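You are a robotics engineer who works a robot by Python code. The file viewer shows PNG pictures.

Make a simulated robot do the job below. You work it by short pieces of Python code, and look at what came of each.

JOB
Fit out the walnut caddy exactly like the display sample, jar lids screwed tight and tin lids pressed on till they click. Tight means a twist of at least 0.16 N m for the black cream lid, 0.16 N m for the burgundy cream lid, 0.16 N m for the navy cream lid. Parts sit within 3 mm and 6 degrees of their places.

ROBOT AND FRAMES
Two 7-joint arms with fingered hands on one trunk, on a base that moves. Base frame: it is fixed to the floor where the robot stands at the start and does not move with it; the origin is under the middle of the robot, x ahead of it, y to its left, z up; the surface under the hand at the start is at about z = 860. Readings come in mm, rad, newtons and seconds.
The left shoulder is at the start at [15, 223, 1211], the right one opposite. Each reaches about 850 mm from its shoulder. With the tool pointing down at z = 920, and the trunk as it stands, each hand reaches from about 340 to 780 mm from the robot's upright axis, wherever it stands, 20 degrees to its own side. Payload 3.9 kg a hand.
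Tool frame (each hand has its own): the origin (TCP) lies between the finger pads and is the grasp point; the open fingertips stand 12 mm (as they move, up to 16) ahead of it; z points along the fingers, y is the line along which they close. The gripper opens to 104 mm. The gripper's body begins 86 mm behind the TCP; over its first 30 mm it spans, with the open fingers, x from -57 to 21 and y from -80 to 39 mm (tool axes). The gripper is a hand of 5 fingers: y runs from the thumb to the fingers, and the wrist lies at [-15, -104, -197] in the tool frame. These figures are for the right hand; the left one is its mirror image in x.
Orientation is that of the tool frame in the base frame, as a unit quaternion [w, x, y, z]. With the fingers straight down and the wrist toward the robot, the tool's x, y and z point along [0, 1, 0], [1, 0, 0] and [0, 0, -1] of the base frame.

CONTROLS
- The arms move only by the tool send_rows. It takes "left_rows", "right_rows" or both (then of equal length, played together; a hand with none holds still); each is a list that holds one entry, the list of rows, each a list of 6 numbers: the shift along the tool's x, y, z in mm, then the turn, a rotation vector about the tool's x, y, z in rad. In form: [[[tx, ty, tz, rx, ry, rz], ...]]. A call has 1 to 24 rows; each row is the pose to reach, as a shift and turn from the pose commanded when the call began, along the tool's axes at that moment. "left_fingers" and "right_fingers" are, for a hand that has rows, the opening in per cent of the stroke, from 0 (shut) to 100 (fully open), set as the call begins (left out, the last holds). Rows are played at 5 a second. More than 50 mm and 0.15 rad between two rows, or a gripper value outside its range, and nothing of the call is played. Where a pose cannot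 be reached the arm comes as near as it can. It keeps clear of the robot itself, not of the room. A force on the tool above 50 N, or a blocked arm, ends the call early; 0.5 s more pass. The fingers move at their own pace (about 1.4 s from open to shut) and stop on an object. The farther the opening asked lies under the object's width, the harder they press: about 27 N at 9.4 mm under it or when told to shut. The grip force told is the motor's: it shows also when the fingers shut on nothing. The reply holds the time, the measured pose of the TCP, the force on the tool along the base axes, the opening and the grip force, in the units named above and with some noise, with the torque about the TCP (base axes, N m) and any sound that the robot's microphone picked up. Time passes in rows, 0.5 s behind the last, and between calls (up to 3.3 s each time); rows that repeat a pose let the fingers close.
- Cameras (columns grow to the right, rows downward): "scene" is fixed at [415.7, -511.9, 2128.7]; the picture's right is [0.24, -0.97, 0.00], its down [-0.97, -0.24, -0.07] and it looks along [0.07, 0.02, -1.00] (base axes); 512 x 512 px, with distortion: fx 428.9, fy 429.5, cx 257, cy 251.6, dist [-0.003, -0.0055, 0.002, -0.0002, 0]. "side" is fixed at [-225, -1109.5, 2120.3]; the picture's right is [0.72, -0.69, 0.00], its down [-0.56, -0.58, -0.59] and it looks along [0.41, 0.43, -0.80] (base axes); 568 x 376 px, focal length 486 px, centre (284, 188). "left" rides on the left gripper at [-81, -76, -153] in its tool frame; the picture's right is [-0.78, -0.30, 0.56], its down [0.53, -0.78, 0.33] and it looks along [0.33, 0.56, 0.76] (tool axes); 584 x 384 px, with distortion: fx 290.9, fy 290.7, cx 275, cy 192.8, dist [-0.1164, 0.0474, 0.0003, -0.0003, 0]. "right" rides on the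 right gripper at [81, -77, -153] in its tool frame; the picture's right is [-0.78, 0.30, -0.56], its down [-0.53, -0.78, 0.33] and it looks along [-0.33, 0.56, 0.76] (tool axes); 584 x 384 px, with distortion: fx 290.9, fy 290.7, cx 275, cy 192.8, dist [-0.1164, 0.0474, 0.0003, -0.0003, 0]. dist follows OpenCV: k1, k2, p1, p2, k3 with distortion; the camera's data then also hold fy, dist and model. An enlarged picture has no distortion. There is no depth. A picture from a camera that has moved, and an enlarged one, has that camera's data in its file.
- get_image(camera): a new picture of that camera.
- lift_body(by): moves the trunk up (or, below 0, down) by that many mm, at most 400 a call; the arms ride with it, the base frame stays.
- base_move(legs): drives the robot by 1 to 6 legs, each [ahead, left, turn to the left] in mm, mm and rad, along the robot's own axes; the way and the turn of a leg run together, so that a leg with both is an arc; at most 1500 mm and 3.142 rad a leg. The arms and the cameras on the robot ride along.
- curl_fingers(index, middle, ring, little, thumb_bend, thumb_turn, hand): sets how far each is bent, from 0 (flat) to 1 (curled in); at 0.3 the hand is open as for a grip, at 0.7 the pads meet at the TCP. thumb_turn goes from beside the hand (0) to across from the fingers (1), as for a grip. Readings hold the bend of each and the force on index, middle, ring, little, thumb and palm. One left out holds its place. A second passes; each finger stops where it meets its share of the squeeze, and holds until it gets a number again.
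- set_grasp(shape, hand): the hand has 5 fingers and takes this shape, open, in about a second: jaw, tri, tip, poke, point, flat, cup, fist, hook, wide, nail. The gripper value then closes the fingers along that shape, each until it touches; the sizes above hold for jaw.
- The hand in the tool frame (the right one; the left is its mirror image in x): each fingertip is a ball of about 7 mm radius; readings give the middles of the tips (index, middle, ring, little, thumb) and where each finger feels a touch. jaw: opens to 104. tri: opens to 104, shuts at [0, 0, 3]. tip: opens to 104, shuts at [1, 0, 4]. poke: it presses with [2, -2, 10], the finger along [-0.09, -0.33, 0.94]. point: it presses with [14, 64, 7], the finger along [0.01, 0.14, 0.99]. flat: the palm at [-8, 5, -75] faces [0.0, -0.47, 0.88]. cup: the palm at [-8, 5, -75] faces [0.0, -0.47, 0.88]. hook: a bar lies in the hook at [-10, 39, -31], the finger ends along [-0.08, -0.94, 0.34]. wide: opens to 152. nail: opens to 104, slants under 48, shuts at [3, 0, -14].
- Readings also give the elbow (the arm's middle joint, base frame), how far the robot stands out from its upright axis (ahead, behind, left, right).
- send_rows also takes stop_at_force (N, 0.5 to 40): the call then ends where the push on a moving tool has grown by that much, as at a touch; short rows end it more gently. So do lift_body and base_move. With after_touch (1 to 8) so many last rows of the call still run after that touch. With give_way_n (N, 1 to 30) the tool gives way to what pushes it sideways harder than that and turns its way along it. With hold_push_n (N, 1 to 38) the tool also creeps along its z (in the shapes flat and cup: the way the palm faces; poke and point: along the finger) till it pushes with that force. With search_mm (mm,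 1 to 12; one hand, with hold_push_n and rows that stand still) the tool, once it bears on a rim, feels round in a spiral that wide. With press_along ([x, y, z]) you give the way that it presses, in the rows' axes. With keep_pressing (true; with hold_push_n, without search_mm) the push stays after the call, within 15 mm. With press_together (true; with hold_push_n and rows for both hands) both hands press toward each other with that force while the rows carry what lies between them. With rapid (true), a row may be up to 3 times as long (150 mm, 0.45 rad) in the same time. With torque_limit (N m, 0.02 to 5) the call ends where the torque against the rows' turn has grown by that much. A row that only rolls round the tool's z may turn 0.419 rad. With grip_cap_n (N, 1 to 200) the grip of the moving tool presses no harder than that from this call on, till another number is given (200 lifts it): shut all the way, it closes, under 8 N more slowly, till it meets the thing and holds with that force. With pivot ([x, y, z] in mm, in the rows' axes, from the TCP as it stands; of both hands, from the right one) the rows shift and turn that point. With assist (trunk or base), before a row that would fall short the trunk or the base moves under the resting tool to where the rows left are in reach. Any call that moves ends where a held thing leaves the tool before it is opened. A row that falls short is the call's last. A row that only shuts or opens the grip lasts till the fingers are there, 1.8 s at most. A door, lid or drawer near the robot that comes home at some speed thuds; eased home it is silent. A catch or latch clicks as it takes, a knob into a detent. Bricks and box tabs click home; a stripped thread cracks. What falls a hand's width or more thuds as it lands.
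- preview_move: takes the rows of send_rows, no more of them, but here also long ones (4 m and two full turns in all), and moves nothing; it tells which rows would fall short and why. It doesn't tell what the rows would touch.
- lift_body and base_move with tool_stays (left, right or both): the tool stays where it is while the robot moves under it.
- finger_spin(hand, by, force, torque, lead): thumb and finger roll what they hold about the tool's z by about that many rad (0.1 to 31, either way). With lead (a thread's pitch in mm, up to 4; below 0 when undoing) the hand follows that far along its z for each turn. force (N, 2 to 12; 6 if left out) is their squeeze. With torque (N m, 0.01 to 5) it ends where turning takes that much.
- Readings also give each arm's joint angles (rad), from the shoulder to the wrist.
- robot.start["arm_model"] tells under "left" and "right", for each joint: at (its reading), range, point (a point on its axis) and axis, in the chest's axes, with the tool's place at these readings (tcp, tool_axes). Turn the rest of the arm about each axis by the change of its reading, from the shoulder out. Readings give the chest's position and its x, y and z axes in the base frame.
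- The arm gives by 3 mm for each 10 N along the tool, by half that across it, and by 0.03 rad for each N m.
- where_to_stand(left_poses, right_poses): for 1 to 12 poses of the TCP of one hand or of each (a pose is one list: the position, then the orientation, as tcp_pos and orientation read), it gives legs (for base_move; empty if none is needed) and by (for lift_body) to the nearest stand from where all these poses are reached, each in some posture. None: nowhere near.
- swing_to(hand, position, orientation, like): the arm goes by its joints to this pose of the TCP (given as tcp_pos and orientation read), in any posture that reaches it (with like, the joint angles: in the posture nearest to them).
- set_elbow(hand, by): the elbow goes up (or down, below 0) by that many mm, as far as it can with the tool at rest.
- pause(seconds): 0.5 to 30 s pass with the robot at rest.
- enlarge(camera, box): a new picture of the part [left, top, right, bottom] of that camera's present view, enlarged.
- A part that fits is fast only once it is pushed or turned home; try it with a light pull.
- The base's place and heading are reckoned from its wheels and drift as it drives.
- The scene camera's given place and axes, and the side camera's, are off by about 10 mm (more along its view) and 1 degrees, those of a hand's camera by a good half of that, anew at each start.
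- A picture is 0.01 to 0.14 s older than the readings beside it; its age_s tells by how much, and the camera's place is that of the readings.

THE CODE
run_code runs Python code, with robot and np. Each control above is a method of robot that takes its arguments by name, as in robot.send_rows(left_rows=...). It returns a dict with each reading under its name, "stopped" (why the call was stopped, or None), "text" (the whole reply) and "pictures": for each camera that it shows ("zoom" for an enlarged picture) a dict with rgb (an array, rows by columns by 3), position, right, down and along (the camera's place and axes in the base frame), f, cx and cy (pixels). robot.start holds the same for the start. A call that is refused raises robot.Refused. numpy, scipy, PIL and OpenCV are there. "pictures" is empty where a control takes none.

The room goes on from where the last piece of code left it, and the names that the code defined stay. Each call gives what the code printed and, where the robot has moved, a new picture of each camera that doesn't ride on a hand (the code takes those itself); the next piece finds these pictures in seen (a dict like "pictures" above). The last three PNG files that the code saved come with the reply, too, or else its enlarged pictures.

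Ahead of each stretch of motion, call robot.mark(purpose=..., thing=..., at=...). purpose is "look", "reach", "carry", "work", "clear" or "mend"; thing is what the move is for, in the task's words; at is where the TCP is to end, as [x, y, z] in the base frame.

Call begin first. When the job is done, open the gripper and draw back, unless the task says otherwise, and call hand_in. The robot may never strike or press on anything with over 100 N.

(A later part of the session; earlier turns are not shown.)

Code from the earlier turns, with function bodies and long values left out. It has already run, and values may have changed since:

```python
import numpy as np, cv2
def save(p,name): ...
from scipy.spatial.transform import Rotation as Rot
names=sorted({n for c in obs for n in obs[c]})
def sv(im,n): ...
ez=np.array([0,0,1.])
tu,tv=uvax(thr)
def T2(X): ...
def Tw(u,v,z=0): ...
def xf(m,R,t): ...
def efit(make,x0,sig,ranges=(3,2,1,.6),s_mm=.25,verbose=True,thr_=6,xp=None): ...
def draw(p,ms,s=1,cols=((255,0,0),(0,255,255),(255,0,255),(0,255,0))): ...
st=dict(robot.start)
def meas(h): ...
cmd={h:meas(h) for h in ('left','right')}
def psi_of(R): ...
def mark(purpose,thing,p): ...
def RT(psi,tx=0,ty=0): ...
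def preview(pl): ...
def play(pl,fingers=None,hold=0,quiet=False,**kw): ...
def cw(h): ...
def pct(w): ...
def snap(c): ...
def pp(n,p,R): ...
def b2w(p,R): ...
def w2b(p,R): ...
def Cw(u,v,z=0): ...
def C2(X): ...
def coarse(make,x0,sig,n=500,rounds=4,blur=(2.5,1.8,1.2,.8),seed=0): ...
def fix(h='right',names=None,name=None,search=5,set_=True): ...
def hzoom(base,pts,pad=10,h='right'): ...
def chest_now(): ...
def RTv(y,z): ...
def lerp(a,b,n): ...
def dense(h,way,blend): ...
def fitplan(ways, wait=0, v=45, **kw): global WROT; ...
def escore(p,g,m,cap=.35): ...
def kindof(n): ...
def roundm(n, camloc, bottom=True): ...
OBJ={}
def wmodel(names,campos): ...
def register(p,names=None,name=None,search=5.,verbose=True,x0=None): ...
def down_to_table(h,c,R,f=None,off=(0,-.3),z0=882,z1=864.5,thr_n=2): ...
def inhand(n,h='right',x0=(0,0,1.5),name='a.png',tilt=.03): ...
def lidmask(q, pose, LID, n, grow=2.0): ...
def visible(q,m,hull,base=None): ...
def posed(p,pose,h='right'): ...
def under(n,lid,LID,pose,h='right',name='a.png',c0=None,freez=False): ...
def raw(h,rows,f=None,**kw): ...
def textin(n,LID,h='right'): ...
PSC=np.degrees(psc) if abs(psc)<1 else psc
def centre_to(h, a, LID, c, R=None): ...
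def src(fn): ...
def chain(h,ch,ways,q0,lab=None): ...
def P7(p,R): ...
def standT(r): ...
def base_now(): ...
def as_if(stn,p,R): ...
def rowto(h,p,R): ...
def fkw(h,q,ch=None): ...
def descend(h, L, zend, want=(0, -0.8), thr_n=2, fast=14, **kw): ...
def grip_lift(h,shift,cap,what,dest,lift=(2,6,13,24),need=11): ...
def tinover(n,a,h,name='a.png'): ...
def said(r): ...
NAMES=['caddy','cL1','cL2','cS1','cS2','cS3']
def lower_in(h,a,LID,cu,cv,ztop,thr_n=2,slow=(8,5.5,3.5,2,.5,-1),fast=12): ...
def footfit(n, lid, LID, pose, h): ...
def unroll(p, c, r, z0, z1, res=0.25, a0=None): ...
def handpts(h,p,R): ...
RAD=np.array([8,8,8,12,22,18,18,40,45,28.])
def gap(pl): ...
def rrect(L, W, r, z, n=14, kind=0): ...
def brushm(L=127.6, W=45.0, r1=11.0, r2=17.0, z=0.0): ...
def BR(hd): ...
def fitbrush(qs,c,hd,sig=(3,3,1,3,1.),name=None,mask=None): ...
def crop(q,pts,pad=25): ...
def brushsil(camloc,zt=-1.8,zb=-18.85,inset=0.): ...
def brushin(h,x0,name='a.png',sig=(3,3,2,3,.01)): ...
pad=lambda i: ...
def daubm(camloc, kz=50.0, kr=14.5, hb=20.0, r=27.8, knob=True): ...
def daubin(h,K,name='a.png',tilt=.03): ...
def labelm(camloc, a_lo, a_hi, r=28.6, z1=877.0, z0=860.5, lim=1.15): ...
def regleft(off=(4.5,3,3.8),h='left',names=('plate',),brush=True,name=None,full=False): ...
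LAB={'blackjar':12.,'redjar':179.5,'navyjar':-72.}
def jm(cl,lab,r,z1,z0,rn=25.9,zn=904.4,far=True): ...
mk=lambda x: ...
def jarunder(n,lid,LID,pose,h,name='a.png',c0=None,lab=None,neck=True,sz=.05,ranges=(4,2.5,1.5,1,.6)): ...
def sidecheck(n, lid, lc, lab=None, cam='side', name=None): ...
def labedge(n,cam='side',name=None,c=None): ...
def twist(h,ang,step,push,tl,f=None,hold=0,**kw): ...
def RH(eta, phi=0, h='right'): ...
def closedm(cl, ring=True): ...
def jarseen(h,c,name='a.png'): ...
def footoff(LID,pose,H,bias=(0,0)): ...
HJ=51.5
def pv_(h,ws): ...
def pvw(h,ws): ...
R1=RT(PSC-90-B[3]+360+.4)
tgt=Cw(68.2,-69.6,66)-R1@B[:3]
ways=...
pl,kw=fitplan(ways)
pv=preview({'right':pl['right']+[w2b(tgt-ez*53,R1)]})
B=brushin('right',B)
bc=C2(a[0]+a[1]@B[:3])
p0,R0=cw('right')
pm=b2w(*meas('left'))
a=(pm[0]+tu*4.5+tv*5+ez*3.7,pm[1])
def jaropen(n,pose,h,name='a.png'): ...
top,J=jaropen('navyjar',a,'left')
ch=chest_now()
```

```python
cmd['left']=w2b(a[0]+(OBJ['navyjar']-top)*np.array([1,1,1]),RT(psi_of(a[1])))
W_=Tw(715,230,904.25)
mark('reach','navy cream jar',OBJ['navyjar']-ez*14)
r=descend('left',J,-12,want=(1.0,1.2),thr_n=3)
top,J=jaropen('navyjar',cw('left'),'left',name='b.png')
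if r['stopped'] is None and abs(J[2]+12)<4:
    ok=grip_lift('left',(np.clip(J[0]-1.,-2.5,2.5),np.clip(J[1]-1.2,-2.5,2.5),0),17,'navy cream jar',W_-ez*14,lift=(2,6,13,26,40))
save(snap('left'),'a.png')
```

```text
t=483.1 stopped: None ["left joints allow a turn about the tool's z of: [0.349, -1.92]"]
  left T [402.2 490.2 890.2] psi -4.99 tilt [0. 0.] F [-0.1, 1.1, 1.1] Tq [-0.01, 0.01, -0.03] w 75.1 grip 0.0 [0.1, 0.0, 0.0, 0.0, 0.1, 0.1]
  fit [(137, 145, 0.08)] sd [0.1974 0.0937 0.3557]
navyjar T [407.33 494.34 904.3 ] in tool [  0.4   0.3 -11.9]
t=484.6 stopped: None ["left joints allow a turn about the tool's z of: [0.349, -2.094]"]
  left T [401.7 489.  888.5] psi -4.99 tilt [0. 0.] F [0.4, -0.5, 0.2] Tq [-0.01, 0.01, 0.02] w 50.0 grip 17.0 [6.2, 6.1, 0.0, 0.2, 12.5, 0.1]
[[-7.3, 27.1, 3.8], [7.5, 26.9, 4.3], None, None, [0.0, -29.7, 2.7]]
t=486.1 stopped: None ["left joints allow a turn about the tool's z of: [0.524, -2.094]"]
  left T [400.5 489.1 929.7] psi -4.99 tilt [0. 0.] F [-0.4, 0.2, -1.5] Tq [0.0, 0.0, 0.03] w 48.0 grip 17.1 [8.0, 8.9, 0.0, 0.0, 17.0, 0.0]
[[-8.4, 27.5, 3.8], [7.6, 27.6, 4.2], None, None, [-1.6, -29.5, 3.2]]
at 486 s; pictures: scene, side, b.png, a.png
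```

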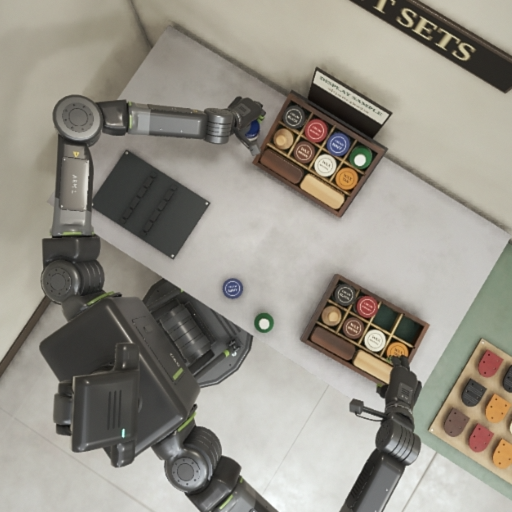

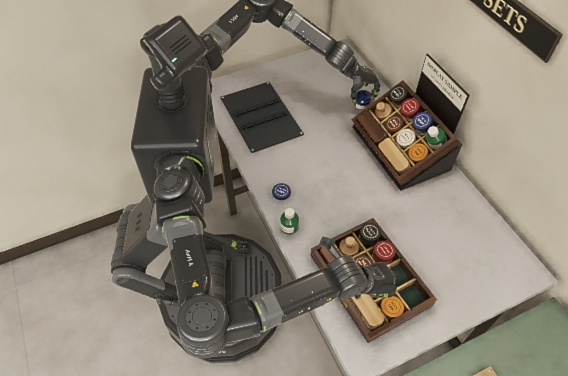

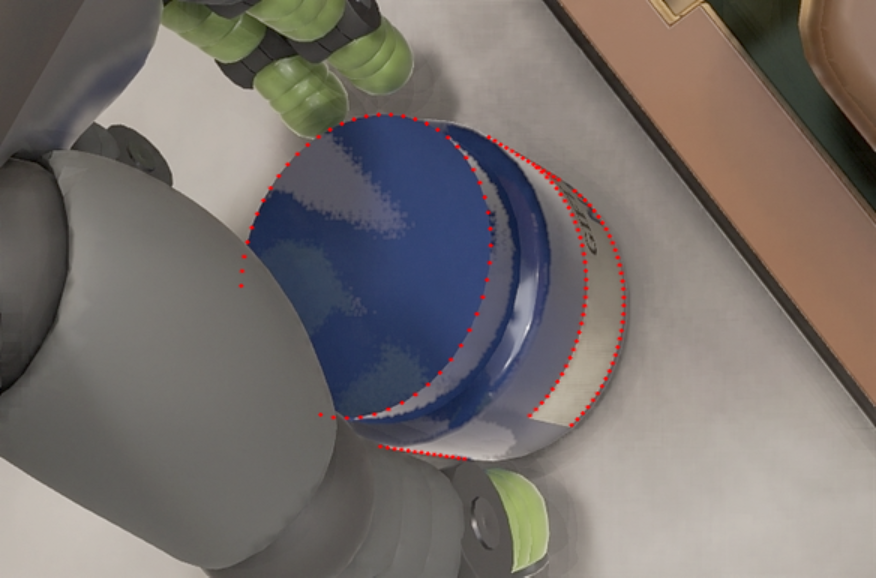

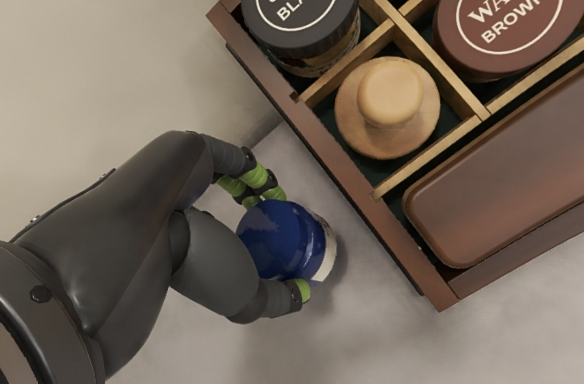

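```python
import inspect
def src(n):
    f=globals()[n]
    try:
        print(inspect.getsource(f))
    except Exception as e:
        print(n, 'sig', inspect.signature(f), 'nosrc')
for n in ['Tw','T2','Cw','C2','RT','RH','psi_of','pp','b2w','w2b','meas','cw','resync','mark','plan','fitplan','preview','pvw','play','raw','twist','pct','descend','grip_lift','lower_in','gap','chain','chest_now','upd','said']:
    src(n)
```

```text
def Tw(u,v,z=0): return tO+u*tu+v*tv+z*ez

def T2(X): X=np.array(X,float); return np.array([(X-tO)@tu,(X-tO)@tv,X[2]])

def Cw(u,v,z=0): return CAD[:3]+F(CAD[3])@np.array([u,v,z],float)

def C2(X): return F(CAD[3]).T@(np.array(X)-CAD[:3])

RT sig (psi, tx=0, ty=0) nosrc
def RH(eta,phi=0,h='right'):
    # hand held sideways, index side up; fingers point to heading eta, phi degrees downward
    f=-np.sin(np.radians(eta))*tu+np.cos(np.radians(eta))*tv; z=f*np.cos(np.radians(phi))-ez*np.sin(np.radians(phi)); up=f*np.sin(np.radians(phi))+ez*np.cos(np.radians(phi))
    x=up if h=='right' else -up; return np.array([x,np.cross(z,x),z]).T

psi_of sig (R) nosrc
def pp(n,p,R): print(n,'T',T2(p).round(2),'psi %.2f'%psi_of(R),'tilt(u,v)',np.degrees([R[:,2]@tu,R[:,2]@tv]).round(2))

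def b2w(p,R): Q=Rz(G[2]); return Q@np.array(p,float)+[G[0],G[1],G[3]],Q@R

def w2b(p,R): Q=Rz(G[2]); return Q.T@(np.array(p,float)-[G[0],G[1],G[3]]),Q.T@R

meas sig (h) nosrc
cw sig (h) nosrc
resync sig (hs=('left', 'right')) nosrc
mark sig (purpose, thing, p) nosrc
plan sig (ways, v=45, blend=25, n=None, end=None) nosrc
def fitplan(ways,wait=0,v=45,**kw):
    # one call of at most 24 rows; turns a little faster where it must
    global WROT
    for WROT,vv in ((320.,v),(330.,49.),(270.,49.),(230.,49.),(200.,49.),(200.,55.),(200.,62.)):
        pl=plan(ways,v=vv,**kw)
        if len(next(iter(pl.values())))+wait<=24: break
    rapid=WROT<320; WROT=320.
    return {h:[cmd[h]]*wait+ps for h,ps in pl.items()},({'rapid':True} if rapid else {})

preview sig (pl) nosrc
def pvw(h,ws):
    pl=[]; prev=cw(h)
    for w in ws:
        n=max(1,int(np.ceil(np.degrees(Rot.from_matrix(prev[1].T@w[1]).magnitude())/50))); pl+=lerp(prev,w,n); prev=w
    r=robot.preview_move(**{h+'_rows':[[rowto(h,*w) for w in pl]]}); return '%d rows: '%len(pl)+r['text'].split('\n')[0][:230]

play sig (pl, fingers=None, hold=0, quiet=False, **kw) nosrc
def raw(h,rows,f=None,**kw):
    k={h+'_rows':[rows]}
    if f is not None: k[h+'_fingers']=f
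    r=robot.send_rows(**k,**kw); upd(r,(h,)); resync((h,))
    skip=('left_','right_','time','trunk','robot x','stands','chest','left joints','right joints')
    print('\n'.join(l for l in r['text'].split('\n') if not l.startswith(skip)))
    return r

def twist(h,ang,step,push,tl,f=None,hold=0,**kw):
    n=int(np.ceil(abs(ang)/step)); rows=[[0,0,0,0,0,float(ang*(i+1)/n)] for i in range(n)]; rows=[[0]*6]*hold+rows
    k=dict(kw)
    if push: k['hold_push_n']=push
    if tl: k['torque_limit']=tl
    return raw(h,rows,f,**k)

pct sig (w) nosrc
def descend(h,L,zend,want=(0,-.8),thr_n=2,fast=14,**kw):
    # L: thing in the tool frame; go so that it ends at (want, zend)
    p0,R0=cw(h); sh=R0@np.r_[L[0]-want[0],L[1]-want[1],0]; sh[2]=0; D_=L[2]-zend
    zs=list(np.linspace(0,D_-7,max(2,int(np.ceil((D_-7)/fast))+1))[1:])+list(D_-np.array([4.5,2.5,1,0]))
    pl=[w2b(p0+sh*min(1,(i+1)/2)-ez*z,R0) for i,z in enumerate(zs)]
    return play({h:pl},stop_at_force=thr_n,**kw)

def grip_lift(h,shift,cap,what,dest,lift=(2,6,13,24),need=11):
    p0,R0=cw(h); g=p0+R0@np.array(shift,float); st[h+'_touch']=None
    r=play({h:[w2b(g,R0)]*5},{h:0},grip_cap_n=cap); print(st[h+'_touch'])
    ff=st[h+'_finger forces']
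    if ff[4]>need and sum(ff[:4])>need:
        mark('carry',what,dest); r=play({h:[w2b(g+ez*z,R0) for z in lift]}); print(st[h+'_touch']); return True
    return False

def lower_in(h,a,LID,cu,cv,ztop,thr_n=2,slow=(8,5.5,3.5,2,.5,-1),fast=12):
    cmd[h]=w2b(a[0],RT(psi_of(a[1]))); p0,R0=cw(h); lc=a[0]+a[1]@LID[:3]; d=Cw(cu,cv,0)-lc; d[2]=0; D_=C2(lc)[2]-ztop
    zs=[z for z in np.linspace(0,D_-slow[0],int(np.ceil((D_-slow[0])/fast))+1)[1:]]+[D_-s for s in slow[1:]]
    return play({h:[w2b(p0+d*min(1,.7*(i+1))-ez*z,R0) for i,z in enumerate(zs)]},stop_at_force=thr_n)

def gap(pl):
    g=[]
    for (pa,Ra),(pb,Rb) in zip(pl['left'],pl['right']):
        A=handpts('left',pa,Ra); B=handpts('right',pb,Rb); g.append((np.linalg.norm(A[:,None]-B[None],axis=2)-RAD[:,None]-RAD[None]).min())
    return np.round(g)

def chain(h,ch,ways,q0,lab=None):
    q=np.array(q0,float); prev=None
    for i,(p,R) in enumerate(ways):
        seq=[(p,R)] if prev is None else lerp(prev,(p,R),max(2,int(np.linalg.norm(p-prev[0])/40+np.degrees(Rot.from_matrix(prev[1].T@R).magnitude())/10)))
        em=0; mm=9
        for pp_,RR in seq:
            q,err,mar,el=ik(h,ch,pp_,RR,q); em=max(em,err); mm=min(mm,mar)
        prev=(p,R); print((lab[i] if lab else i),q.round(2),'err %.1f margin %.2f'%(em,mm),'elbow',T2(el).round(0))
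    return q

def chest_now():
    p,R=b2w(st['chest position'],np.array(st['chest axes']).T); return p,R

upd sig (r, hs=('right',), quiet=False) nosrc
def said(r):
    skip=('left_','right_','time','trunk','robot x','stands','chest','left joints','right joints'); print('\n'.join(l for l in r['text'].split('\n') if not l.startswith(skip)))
at 486 s; pictures: none, as the robot has not moved
```

```python
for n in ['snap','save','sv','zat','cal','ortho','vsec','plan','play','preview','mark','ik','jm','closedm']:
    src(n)
for h in ('left','right'):
    pp(h+' meas',*b2w(*meas(h))); pp(h+' cmd',*cw(h)); print(st[h+'_joints'] if h+'_joints' in st else [k for k in st if 'joint' in k])
print(T2(OBJ['navyjar']), T2(OBJ['navylid']), HJ)
print([k for k in st.keys() if not k.startswith('stopped')])
im=seen['scene']['rgb'] if 'seen' in globals() and 'scene' in seen else snap('scene')['rgb']
sv(cv2.resize(snap('scene')['rgb'],None,fx=2,fy=2),'a.png')
sv(cv2.resize(snap('side')['rgb'],None,fx=2,fy=2),'b.png')
```

```text
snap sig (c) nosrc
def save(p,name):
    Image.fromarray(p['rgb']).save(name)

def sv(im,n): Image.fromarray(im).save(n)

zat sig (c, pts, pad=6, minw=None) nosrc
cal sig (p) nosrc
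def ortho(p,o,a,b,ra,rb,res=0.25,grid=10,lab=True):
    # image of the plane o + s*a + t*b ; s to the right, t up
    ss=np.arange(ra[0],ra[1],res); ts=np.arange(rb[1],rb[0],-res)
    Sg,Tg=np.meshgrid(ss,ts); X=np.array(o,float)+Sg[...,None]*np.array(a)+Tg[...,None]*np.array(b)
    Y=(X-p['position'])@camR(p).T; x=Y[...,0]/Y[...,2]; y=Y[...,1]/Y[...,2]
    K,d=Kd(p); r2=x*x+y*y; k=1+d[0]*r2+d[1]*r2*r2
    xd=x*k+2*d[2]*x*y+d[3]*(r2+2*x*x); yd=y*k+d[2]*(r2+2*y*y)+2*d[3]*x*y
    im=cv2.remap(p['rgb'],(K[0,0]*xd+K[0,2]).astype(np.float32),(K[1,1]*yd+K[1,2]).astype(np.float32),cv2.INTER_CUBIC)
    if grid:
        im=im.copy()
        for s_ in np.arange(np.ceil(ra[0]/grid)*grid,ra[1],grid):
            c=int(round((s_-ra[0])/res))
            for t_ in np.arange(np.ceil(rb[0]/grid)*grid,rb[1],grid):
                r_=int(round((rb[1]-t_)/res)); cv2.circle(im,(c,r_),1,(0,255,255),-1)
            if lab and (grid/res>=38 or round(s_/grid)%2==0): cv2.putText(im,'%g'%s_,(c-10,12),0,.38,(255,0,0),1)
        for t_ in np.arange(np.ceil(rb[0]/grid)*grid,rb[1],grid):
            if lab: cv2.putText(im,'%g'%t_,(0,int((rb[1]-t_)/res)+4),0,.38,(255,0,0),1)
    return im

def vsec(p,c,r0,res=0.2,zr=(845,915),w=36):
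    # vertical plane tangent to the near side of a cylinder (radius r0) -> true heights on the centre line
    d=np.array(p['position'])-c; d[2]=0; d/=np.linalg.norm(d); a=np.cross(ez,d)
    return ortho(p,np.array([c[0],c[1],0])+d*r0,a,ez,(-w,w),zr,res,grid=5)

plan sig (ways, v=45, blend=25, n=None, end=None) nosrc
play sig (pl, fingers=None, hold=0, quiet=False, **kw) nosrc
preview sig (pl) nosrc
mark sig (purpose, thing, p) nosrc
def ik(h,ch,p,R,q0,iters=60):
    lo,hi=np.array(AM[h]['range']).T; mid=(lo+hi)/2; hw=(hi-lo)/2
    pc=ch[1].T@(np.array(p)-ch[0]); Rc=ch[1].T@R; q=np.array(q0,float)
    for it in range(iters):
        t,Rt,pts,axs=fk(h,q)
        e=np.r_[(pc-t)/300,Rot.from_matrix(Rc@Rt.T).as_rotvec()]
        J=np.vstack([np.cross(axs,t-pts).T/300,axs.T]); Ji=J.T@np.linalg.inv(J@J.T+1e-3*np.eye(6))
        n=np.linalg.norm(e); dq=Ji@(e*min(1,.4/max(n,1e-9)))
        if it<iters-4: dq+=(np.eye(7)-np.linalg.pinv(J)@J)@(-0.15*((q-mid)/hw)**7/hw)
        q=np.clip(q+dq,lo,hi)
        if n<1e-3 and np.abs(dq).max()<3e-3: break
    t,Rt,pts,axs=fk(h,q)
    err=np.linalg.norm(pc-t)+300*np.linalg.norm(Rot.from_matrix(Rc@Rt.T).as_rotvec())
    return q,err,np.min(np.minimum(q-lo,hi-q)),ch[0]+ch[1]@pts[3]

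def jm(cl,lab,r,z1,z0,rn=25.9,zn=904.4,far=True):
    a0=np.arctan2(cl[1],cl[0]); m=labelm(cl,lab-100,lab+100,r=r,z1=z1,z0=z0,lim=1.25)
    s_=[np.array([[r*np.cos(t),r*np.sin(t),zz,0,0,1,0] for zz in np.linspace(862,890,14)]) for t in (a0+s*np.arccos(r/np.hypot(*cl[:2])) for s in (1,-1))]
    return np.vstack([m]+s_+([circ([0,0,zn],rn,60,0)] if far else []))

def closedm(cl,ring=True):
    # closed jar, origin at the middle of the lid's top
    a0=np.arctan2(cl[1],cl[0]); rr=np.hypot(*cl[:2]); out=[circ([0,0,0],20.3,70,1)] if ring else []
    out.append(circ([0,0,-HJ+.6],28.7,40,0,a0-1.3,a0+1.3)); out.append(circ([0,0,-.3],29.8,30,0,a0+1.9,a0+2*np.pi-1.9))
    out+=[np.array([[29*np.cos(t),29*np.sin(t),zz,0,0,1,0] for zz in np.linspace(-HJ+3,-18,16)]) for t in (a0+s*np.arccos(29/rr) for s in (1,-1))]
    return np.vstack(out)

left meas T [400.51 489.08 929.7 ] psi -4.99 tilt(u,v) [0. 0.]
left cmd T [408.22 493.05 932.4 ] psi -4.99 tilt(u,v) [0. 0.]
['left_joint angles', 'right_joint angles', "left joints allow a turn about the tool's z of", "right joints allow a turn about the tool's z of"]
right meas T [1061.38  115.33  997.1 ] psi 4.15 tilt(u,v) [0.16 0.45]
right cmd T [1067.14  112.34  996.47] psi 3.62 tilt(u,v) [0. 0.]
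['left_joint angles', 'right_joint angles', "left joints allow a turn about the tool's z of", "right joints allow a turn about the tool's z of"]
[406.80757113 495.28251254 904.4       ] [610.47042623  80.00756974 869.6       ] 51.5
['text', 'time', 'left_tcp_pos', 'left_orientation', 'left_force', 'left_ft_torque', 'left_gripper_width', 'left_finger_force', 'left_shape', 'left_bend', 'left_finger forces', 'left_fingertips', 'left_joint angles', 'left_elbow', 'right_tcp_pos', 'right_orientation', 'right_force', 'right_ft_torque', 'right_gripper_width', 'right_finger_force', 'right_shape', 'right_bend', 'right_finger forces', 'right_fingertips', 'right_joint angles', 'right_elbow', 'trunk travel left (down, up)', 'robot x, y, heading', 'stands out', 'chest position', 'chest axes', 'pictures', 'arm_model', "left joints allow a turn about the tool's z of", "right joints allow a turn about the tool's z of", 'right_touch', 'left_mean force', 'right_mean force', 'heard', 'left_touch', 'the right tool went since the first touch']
at 486 s; pictures: a.png, b.png
```

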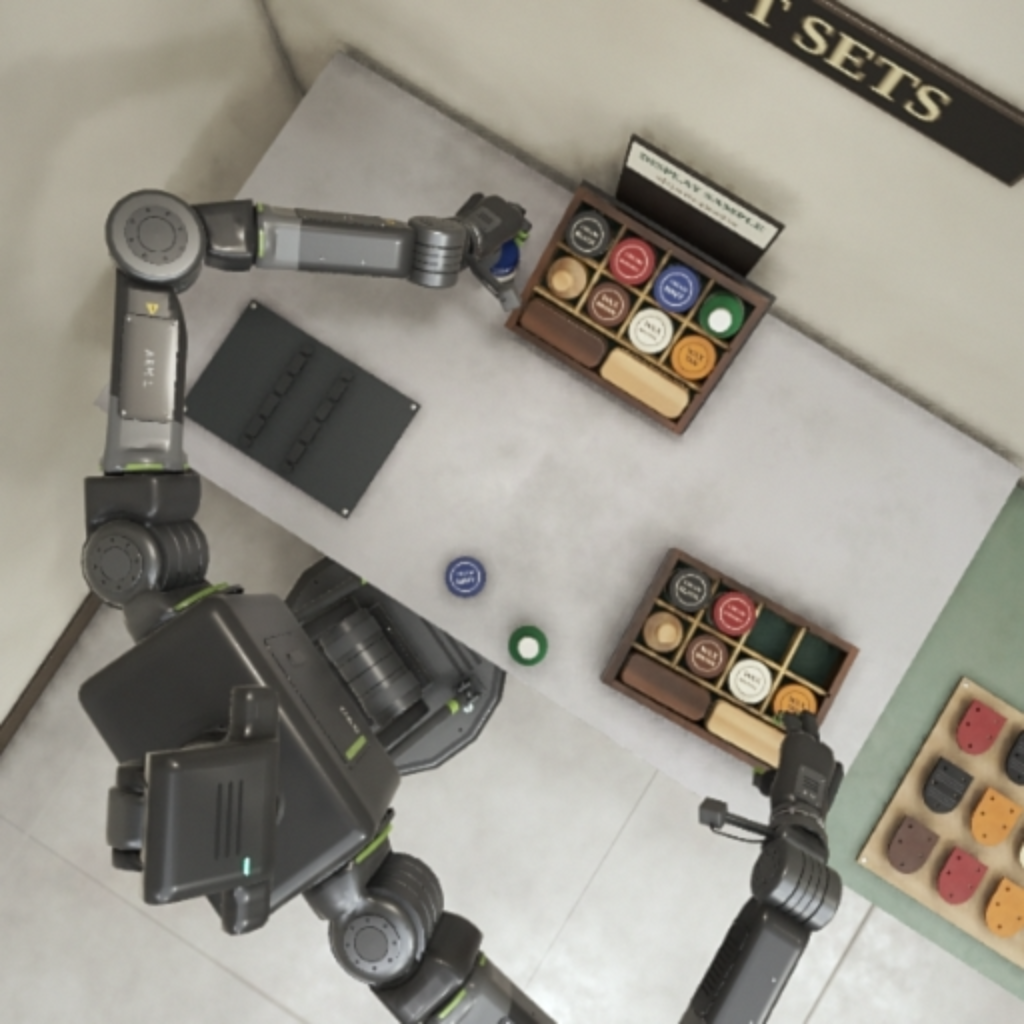

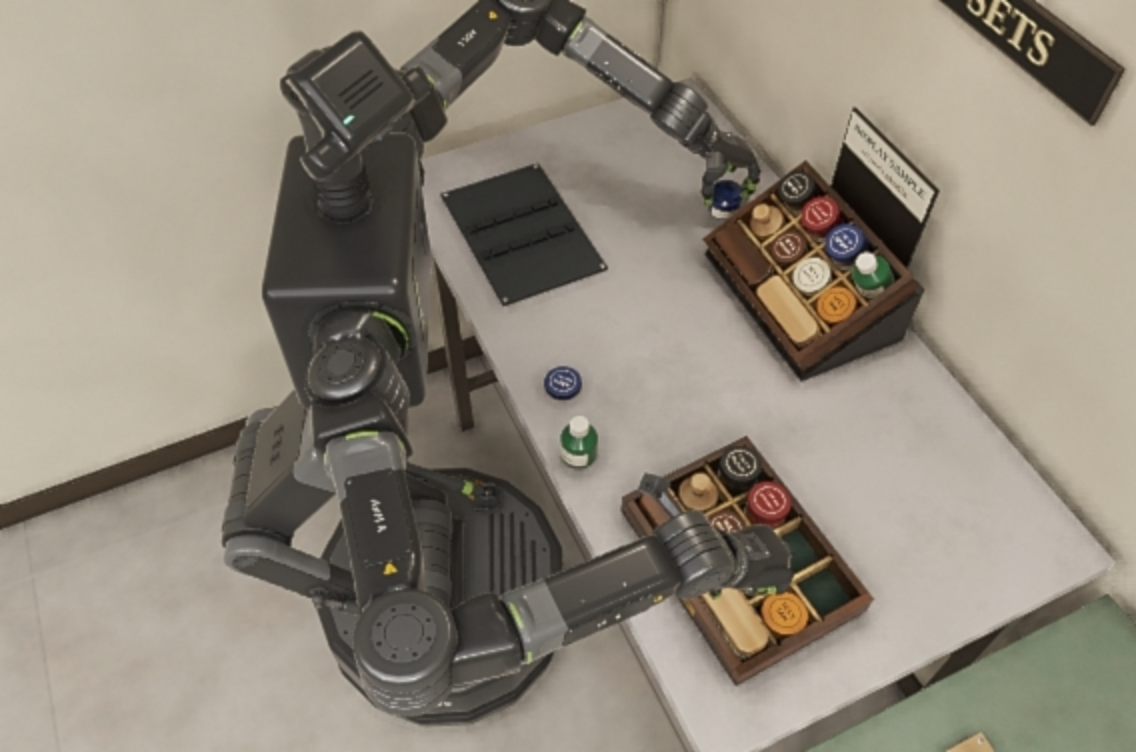

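```python
print(T2(W_))
ways={'left':[(Tw(410,345,948),RT(-8)),(Tw(690,240,935),RT(-33)),(Tw(715,230,904),RT(-35))]}
pl,kw=fitplan(ways,v=38,blend=60)
print(len(pl['left']),kw)
for p,R in pl['left']: pp('',*b2w(p,R))
pv=preview(pl); print(pv['text'][:300])
```

```text
[715.   230.   904.25]
15 {}
 T [408.36 482.08 933.56] psi -5.21 tilt(u,v) [0. 0.]
 T [408.67 455.43 936.36] psi -5.75 tilt(u,v) [0. 0.]
 T [409.12 418.19 940.29] psi -6.51 tilt(u,v) [0. 0.]
 T [412.14 381.15 943.97] psi -7.47 tilt(u,v) [0. 0.]
 T [429.06 348.25 946.01] psi -9.50 tilt(u,v) [0. 0.]
 T [459.36 326.74 945.68] psi -12.40 tilt(u,v) [0. 0.]
 T [494.3  313.39 944.09] psi -15.53 tilt(u,v) [0. 0.]
 T [529.33 300.25 942.46] psi -18.65 tilt(u,v) [0. 0.]
 T [564.35 287.12 940.83] psi -21.78 tilt(u,v) [0. 0.]
 T [599.38 273.98 939.21] psi -24.91 tilt(u,v) [0. 0.]
 T [634.4  260.85 937.58] psi -28.04 tilt(u,v) [0. 0.]
 T [668.81 247.84 931.17] psi -31.07 tilt(u,v) [0. 0.]
 T [694.92 237.82 918.56] psi -33.31 tilt(u,v) [0. 0.]
 T [709.56 232.12 908.03] psi -34.54 tilt(u,v) [0. 0.]
 T [715. 230. 904.] psi -35.00 tilt(u,v) [0. 0.]
preview 15 rows: every row is in reach
left fingertips at the last pose, as now bent (base frame): [[523.0, -618.0, 902.0], [537.0, -608.0, 902.0], [530.0, -569.0, 972.0], [539.0, -562.0, 976.0], [491.0, -559.0, 903.0]]
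every row is in reach
left fingertips at the last pose, as now bent (base frame): [[523.0, -618.0, 902.0], [537.0, -608.0, 902.0], [530.0, -569.0, 972.0], [539.0, -562.0, 976.0], [491.0, -559.0, 903.0]]
at 486 s; pictures: scene, side
```

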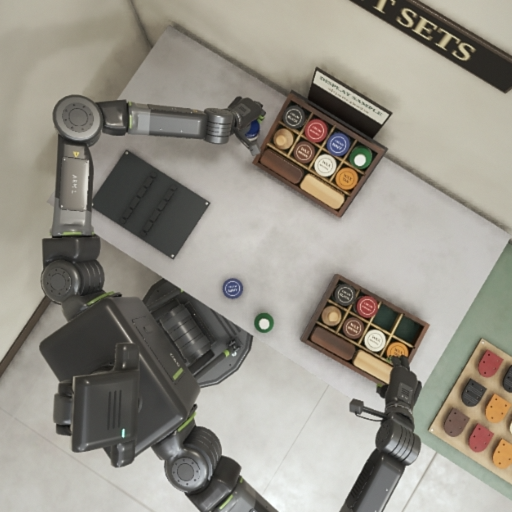

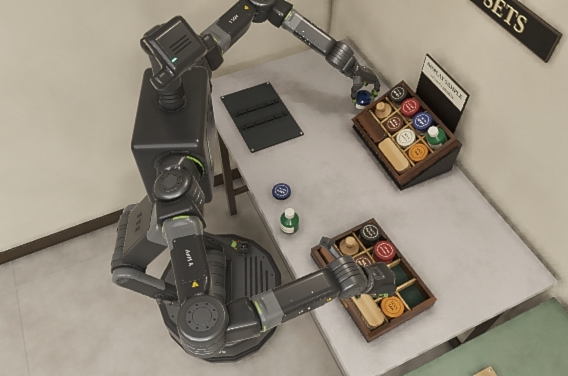

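```python
mark('carry','navy cream jar',Tw(715,230,892))
ways={'left':[(Tw(410,345,948),RT(-8)),(Tw(690,240,935),RT(-33)),(Tw(715,230,906),RT(-35))]}
pl,kw=fitplan(ways,v=38,blend=60)
r=play(pl,**kw); print(st['left_touch'],st['left_finger forces'])
pm=b2w(*meas('left')); pp('meas',*pm)
dz=pm[0][2]-889.0; print('to go',dz)
if dz<25 and min(st['left_finger forces'][4],sum(st['left_finger forces'][:2]))>10:
    p0,R0=cw('left'); zs=[dz-8,dz-5,dz-3,dz-1,dz+1,dz+3,dz+4.5]
    r=play({'left':[w2b(p0-ez*z,R0) for z in zs if z>0]},stop_at_force=3); pp('meas',*b2w(*meas('left'))); print(st['left_touch'],st['left_finger forces'],st['left_force'])
save(snap('left'),'a.png')
```

```text
t=490.1 stopped: None ["left joints allow a turn about the tool's z of: [0.873, -1.92]"]
  left T [707.6 225.6 902.1] psi -34.81 tilt [-0.29 -0.22] F [-0.6, -0.2, -2.1] Tq [-0.04, -0.01, 0.02] w 48.0 grip 17.2 [8.0, 9.0, 0.0, 0.1, 16.7, 0.0]
[[-8.2, 26.6, 4.2], [6.2, 27.1, 4.3], None, None, [-1.4, -30.0, 3.5]] [8.0, 9.0, 0.0, 0.1, 16.7, 0.0]
meas T [707.65 225.6  902.1 ] psi -34.81 tilt(u,v) [ 0.3  -0.21]
to go 13.100000000000023
t=492.1 stopped: stopped in row 7 (left hand): the force on the tool changed by as much as was asked; the commanded pose now lies on the row's line, as far along as the tool got ["left joints allow a turn about the tool's z of: [0.873, -1.92]", "stopped in row 7 (left hand): the force on the tool changed by as much as was asked; the commanded pose now lies on the row's line, as far along as the tool got"]
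  left T [708.1 227.1 889.1] psi -34.95 tilt [-0.04 -0.25] F [-0.4, 0.8, 0.8] Tq [-0.03, -0.04, -0.02] w 48.0 grip 16.7 [9.1, 9.3, 0.0, 0.0, 17.3, 0.0]
meas T [708.08 227.12 889.1 ] psi -34.95 tilt(u,v) [0.25 0.05]
[[-7.0, 27.4, 4.3], [8.1, 26.7, 4.2], None, None, [-0.1, -29.5, 3.3]] [9.1, 9.3, 0.0, 0.0, 17.3, 0.0] [-0.4, 0.8, 0.8]
at 492 s; pictures: scene, side, a.png
```

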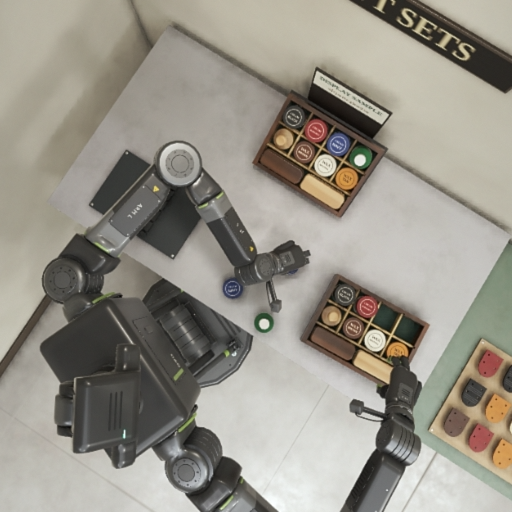

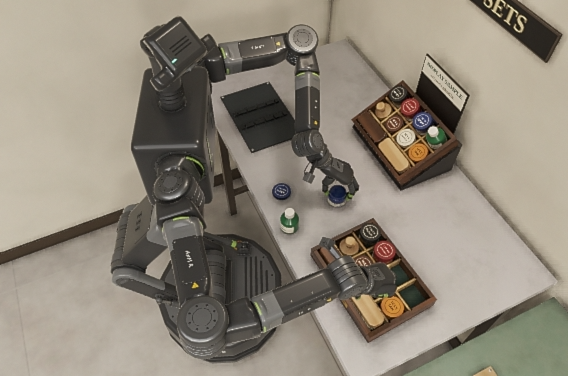

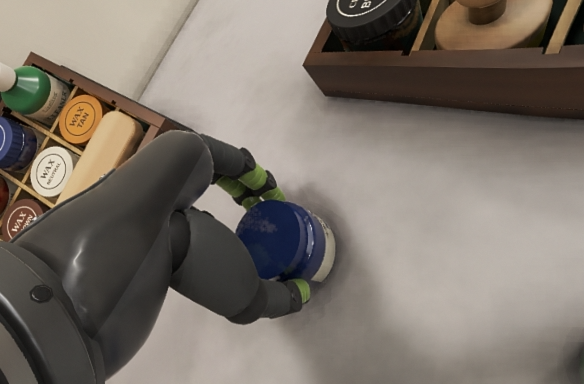

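```python
LAB['navyjar']=-72-30.0
pL,RL=cw('left'); pp('L',pL,RL)
OBJ['navyjar']=np.r_[Tw(711.6,225.6,0)[:2],904.4]
WAITL=(Tw(490,270,1058),RH(-124,5,'left'))
ch=chest_now()
qL=st['left_joint angles']; qR=st['right_joint angles']
print('left'); chain('left',ch,[(pL,RL),(pL+ez*60,RL),(Tw(620,250,1020),lerp((pL,RL),WAITL,3)[0][1]),WAITL,(Tw(634,295,1062),RH(-124,5,'left')),(Tw(700,250,1055),RH(-124,5,'left'))],qL)
print('right'); q=chain('right',ch,[cw('right'),(Tw(700,90,1000),RT(40)),(Tw(610.5,80,900),RT(49)),(Tw(610.5,80,870),RT(49)),(Tw(630,110,950),RT(70)),(Tw(680,190,950),RT(120)),(Tw(712,226,930),RT(172)),(Tw(712,226,912),RT(172))]+[(Tw(712,226,910),RT(a)) for a in (120,60,0,-60,-110)],qR)
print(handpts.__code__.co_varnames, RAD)
```

```text
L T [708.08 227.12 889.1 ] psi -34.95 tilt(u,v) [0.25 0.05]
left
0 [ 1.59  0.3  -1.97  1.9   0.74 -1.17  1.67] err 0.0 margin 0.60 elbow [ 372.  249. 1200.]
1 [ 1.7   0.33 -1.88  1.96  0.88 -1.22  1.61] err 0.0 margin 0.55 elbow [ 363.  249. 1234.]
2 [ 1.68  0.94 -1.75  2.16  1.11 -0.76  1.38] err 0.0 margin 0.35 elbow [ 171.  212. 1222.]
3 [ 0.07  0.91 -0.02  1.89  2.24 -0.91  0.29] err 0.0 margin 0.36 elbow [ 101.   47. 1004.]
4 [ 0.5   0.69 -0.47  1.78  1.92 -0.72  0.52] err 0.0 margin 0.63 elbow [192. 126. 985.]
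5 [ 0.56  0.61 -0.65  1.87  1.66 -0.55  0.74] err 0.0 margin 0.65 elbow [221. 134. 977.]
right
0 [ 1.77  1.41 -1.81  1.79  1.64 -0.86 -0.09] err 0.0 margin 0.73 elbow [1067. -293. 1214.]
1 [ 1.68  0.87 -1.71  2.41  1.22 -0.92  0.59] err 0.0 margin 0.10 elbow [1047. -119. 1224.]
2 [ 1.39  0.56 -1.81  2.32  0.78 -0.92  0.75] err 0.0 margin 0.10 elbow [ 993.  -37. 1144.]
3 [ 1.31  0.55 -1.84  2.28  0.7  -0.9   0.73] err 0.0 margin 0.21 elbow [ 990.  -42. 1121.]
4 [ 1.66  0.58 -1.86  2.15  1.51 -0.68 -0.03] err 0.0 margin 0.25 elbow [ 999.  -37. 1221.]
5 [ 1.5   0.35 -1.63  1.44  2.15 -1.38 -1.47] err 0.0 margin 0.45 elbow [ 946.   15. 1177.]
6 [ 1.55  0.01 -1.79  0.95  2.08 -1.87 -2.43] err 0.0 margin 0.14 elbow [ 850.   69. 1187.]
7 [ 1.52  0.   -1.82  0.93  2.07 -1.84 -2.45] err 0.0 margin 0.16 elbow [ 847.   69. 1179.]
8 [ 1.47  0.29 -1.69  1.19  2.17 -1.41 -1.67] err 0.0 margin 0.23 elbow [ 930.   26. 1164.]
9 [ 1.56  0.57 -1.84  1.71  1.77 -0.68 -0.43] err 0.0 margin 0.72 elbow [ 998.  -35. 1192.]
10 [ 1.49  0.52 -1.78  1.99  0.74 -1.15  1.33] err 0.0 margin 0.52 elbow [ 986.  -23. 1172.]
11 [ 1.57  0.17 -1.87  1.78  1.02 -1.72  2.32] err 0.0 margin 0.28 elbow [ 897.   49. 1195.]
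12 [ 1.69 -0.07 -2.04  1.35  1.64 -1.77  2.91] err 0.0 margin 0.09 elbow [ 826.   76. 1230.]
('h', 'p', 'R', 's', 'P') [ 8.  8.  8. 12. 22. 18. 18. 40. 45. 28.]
at 492 s; pictures: none, as the robot has not moved
```

```python
Rmid=lerp((pL,RL),WAITL,4)[0][1]
wl=[(pL+ez*55,RL),(Tw(630,245,1010),Rmid),WAITL]
wr=[(Tw(800,100,1010),RT(30)),(Tw(660,85,990),RT(46)),(Tw(607,78,925),RT(49)),(Tw(607,78,897),RT(49))]
pl,kw=fitplan({'left':wl,'right':wr},wait=2,v=40,blend=40)
print(len(pl['left']),kw, gap(pl))
for a,b in zip(pl['left'],pl['right']):
    print(T2(b2w(*a)[0]).round(0),T2(b2w(*b)[0]).round(0),round(psi_of(b2w(*b)[1])))
pv=preview(pl)
```

```text
18 {} [240. 240. 229. 206. 202. 219. 236. 218. 199. 182. 168. 154. 137. 129.
 126. 132. 142. 146.]
[708. 227. 889.] [1067.  112.  996.] 4
[708. 227. 889.] [1067.  112.  996.] 4
[708. 227. 900.] [1056.  112.  997.] 5
[706. 228. 926.] [1030.  111.  998.] 7
[688. 232. 960.] [ 992.  109. 1000.] 11
[663. 238. 982.] [ 954.  107. 1002.] 15
[ 639.  243. 1002.] [ 915.  105. 1004.] 19
[ 619.  247. 1013.] [ 877.  104. 1006.] 22
[ 604.  250. 1019.] [ 839.  102. 1008.] 26
[ 588.  252. 1024.] [ 800.   99. 1008.] 30
[ 573.  255. 1029.] [ 762.   96. 1005.] 34
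[ 558.  258. 1035.] [724.  92. 999.] 39
[ 543.  261. 1040.] [687.  88. 993.] 43
[ 527.  263. 1045.] [652.  84. 976.] 46
[ 512.  266. 1050.] [626.  81. 948.] 48
[ 500.  268. 1055.] [613.  79. 922.] 49
[ 493.  270. 1057.] [608.  78. 904.] 49
[ 490.  270. 1058.] [607.  78. 897.] 49
preview 18 rows: every row is in reach
left fingertips at the last pose, as now bent (base frame): [[638.0, -423.0, 1071.0], [639.0, -422.0, 1054.0], [675.0, -352.0, 1045.0], [678.0, -348.0, 1033.0], [600.0, -370.0, 1063.0]]
right fingertips at the last pose, as now bent (base frame): [[431.0, -413.0, 895.0], [440.0, -429.0, 895.0], [412.0, -463.0, 954.0], [416.0, -473.0, 962.0], [374.0, -457.0, 896.0]]
at 492 s; pictures: scene, side
```

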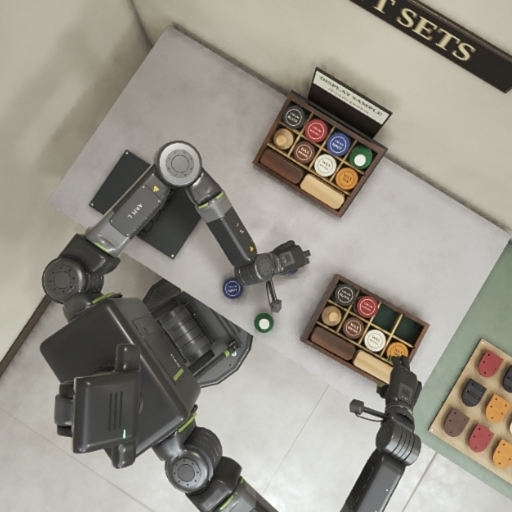

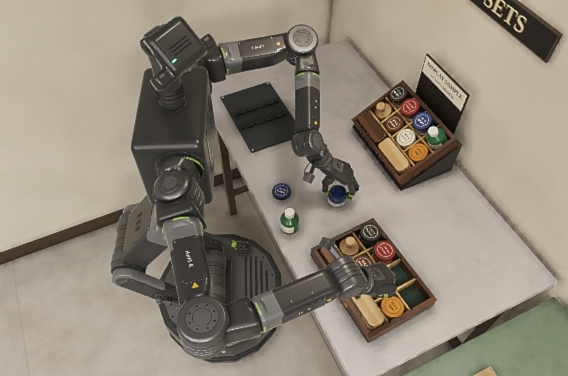

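```python
mark('clear','navy cream jar',pL+ez*50)
r=play({'left':[w2b(pL+ez*z,RL) for z in (0,0,8,26,50)]},{'left':pct(70)})
mark('reach','navy cream lid',Tw(610.5,80,870))
wl=[(Tw(640,243,1005),Rmid),WAITL]
pl,kw=fitplan({'left':wl,'right':wr},v=42,blend=40); print(len(pl['left']),kw,gap(pl))
if gap(pl).min()>90:
    r=play(pl,{'right':pct(69),'left':pct(80)},**kw)
    pose=b2w(*meas('right')); x0=pose[1].T@(OBJ['navylid']-pose[0]-Tw(4,2,0)+Tw(0,0,0)); print(x0)
    L=inhand('navylid','right',x0=tuple(x0),name='a.png',tilt=.003)
    save(snap('right'),'b.png')
```

```text
t=494.4 stopped: None ["left joints allow a turn about the tool's z of: [0.873, -1.92]"]
Traceback (most recent call last):
  File "code231", line 3, in <module>
    r=play({'left':[w2b(pL+ez*z,RL) for z in (0,0,8,26,50)]},{'left':pct(70)})
TypeError: 'list' object is not callable
at 494 s; pictures: scene, side
```

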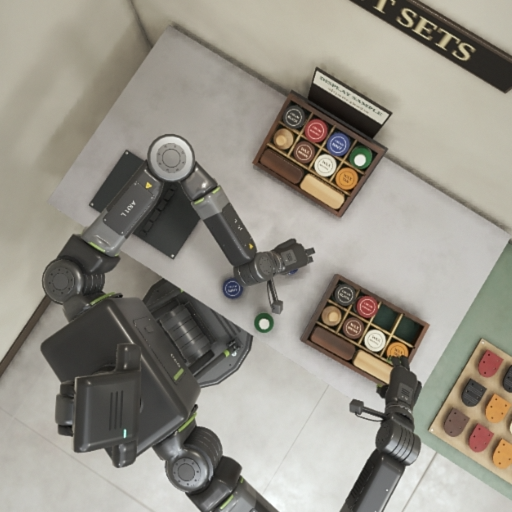

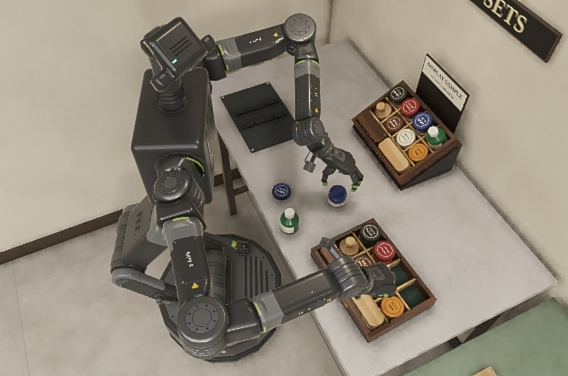

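```python
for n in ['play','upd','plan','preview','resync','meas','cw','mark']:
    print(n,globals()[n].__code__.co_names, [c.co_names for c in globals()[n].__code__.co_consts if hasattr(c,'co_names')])
print(st['time'],st['left_gripper_width']); pp('meas',*b2w(*meas('left'))); pp('cmd',*cw('left'))
import dis
```

```text
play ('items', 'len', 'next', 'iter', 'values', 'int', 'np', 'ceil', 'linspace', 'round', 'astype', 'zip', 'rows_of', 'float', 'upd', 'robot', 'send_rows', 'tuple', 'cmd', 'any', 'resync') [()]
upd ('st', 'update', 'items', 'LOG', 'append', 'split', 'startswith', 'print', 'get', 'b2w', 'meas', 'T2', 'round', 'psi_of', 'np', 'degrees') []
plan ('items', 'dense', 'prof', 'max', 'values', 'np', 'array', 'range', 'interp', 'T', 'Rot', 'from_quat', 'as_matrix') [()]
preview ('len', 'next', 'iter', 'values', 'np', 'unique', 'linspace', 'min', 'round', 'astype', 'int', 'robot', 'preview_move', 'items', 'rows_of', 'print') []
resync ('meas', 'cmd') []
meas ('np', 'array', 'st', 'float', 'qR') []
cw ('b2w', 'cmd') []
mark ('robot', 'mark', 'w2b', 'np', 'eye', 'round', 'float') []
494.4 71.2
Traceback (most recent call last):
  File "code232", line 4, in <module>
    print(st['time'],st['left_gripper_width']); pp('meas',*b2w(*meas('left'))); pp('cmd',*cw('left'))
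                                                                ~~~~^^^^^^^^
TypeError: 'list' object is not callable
at 494 s; pictures: none, as the robot has not moved
```

```python
def qR(q):
    q=np.array(q,float); return Rot.from_quat([q[1],q[2],q[3],q[0]]).as_matrix()
pp('meas',*b2w(*meas('left'))); pp('cmd',*cw('left')); pp('meas R',*b2w(*meas('right')))
cmd['left']=w2b(pL+ez*50,RL); pp('cmd',*cw('left'))
# any other helper names that were overwritten by non-callables?
import types,builtins
used=set()
for n,f in list(globals().items()):
    if isinstance(f,types.FunctionType) and f.__globals__ is globals():
        def names(c):
            s=set(c.co_names)
            for k in c.co_consts:
                if hasattr(k,'co_names'): s|=names(k)
            return s
        used|=names(f.__code__)
print([n for n in ['qL','qR','q','ch','L','r','pm','dz','x0','pose','Rmid','wl','wr','pL','RL','ways','pl','kw','pv','im','p0','R0','zs','src','p','R','a','b','h','n'] if n in used])
save(snap('left'),'a.png')
```

```text
meas T [709.6  226.37 937.5 ] psi -34.81 tilt(u,v) [ 0.23 -0.11]
cmd T [708.08 227.12 889.1 ] psi -34.95 tilt(u,v) [0.25 0.05]
meas R T [1063.64  113.99  994.7 ] psi 4.15 tilt(u,v) [0.16 0.45]
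cmd T [708.08 227.12 939.1 ] psi -34.95 tilt(u,v) [0.25 0.05]
['qR', 'ch', 'a']
at 494 s; pictures: a.png
```

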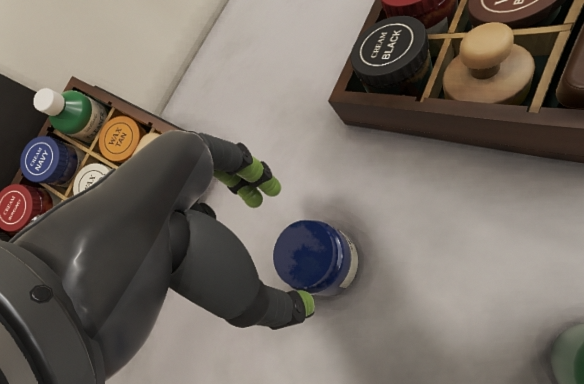

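```python
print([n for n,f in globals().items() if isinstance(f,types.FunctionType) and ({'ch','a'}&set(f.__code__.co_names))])
mark('reach','navy cream lid',Tw(610.5,80,870))
wl=[(Tw(640,243,1005),Rmid),WAITL]
pl,kw=fitplan({'left':wl,'right':wr},v=42,blend=40); print(len(pl['left']),kw,gap(pl))
pv=preview(pl)
if gap(pl).min()>90 and 'every row' in pv['text']:
    r=play(pl,{'right':pct(69),'left':pct(80)},**kw)
    pose=b2w(*meas('right')); x0=pose[1].T@(OBJ['navylid']-pose[0]-Tw(4,2,0)+Tw(0,0,0)); print(x0)
    L=inhand('navylid','right',x0=tuple(x0),name='a.png',tilt=.003)
    save(snap('right'),'b.png')
```

```text
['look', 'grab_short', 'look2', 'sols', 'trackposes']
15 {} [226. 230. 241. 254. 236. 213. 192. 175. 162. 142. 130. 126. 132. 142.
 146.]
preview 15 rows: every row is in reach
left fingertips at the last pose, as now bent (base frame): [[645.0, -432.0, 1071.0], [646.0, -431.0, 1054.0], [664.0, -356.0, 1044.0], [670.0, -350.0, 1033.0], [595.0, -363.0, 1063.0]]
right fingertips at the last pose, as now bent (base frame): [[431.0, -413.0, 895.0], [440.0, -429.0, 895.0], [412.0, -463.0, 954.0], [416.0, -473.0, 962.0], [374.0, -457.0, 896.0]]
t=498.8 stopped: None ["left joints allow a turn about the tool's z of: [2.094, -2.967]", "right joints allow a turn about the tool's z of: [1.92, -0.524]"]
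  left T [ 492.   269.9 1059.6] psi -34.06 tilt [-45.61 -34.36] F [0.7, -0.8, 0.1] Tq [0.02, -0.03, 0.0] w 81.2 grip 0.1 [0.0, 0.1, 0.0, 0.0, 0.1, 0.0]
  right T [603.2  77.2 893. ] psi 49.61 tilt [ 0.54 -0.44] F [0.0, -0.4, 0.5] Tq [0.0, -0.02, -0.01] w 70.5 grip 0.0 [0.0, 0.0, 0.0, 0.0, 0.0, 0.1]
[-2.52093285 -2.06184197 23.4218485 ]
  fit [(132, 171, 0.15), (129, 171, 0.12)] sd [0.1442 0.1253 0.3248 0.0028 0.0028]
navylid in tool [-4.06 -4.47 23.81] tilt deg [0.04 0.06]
at 499 s; pictures: scene, side, a.png, b.png
```

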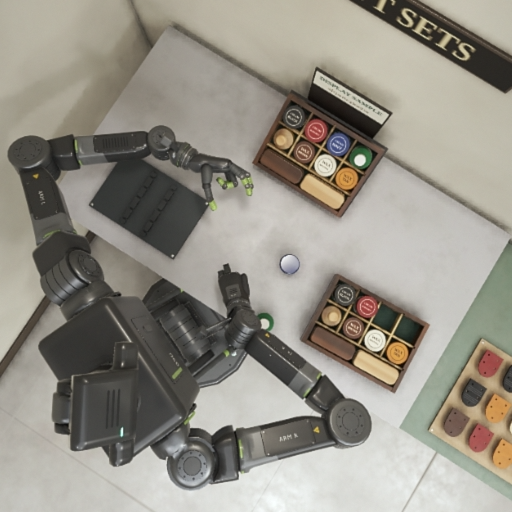

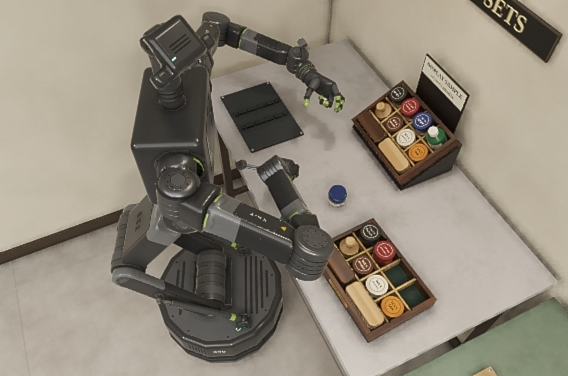

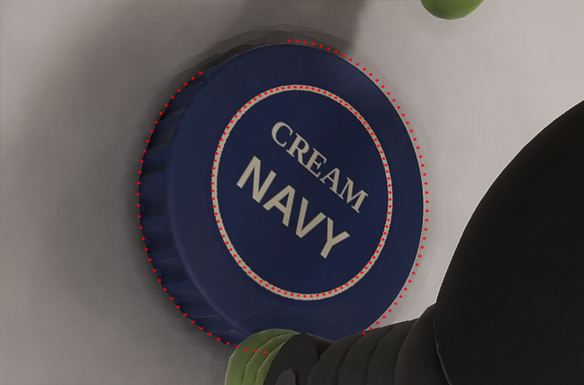

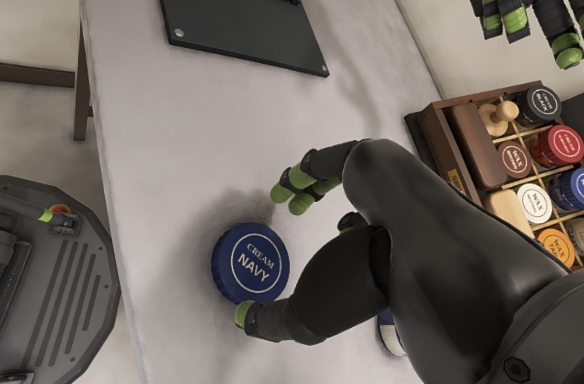

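```python
r=descend('right',L,-.3,want=(.7,-1.1),thr_n=2)
L=inhand('navylid','right',x0=(.7,-1.1,-.3),name='a.png',tilt=.003)
```

```text
t=500.8 stopped: None ["right joints allow a turn about the tool's z of: [1.222, -0.524]"]
  right T [608.1  79.9 870. ] psi 49.61 tilt [ 0.54 -0.44] F [-0.3, -0.4, -0.2] Tq [0.03, 0.05, 0.03] w 70.5 grip 0.0 [0.0, 0.0, 0.0, 0.0, 0.0, 0.0]
  fit [(130, 171, 0.13), (131, 171, 0.12)] sd [0.1404 0.1319 0.2895 0.0028 0.0028]
navylid in tool [ 0.14 -0.93 -0.31] tilt deg [0.04 0.07]
at 501 s; pictures: scene, side, a.png
```

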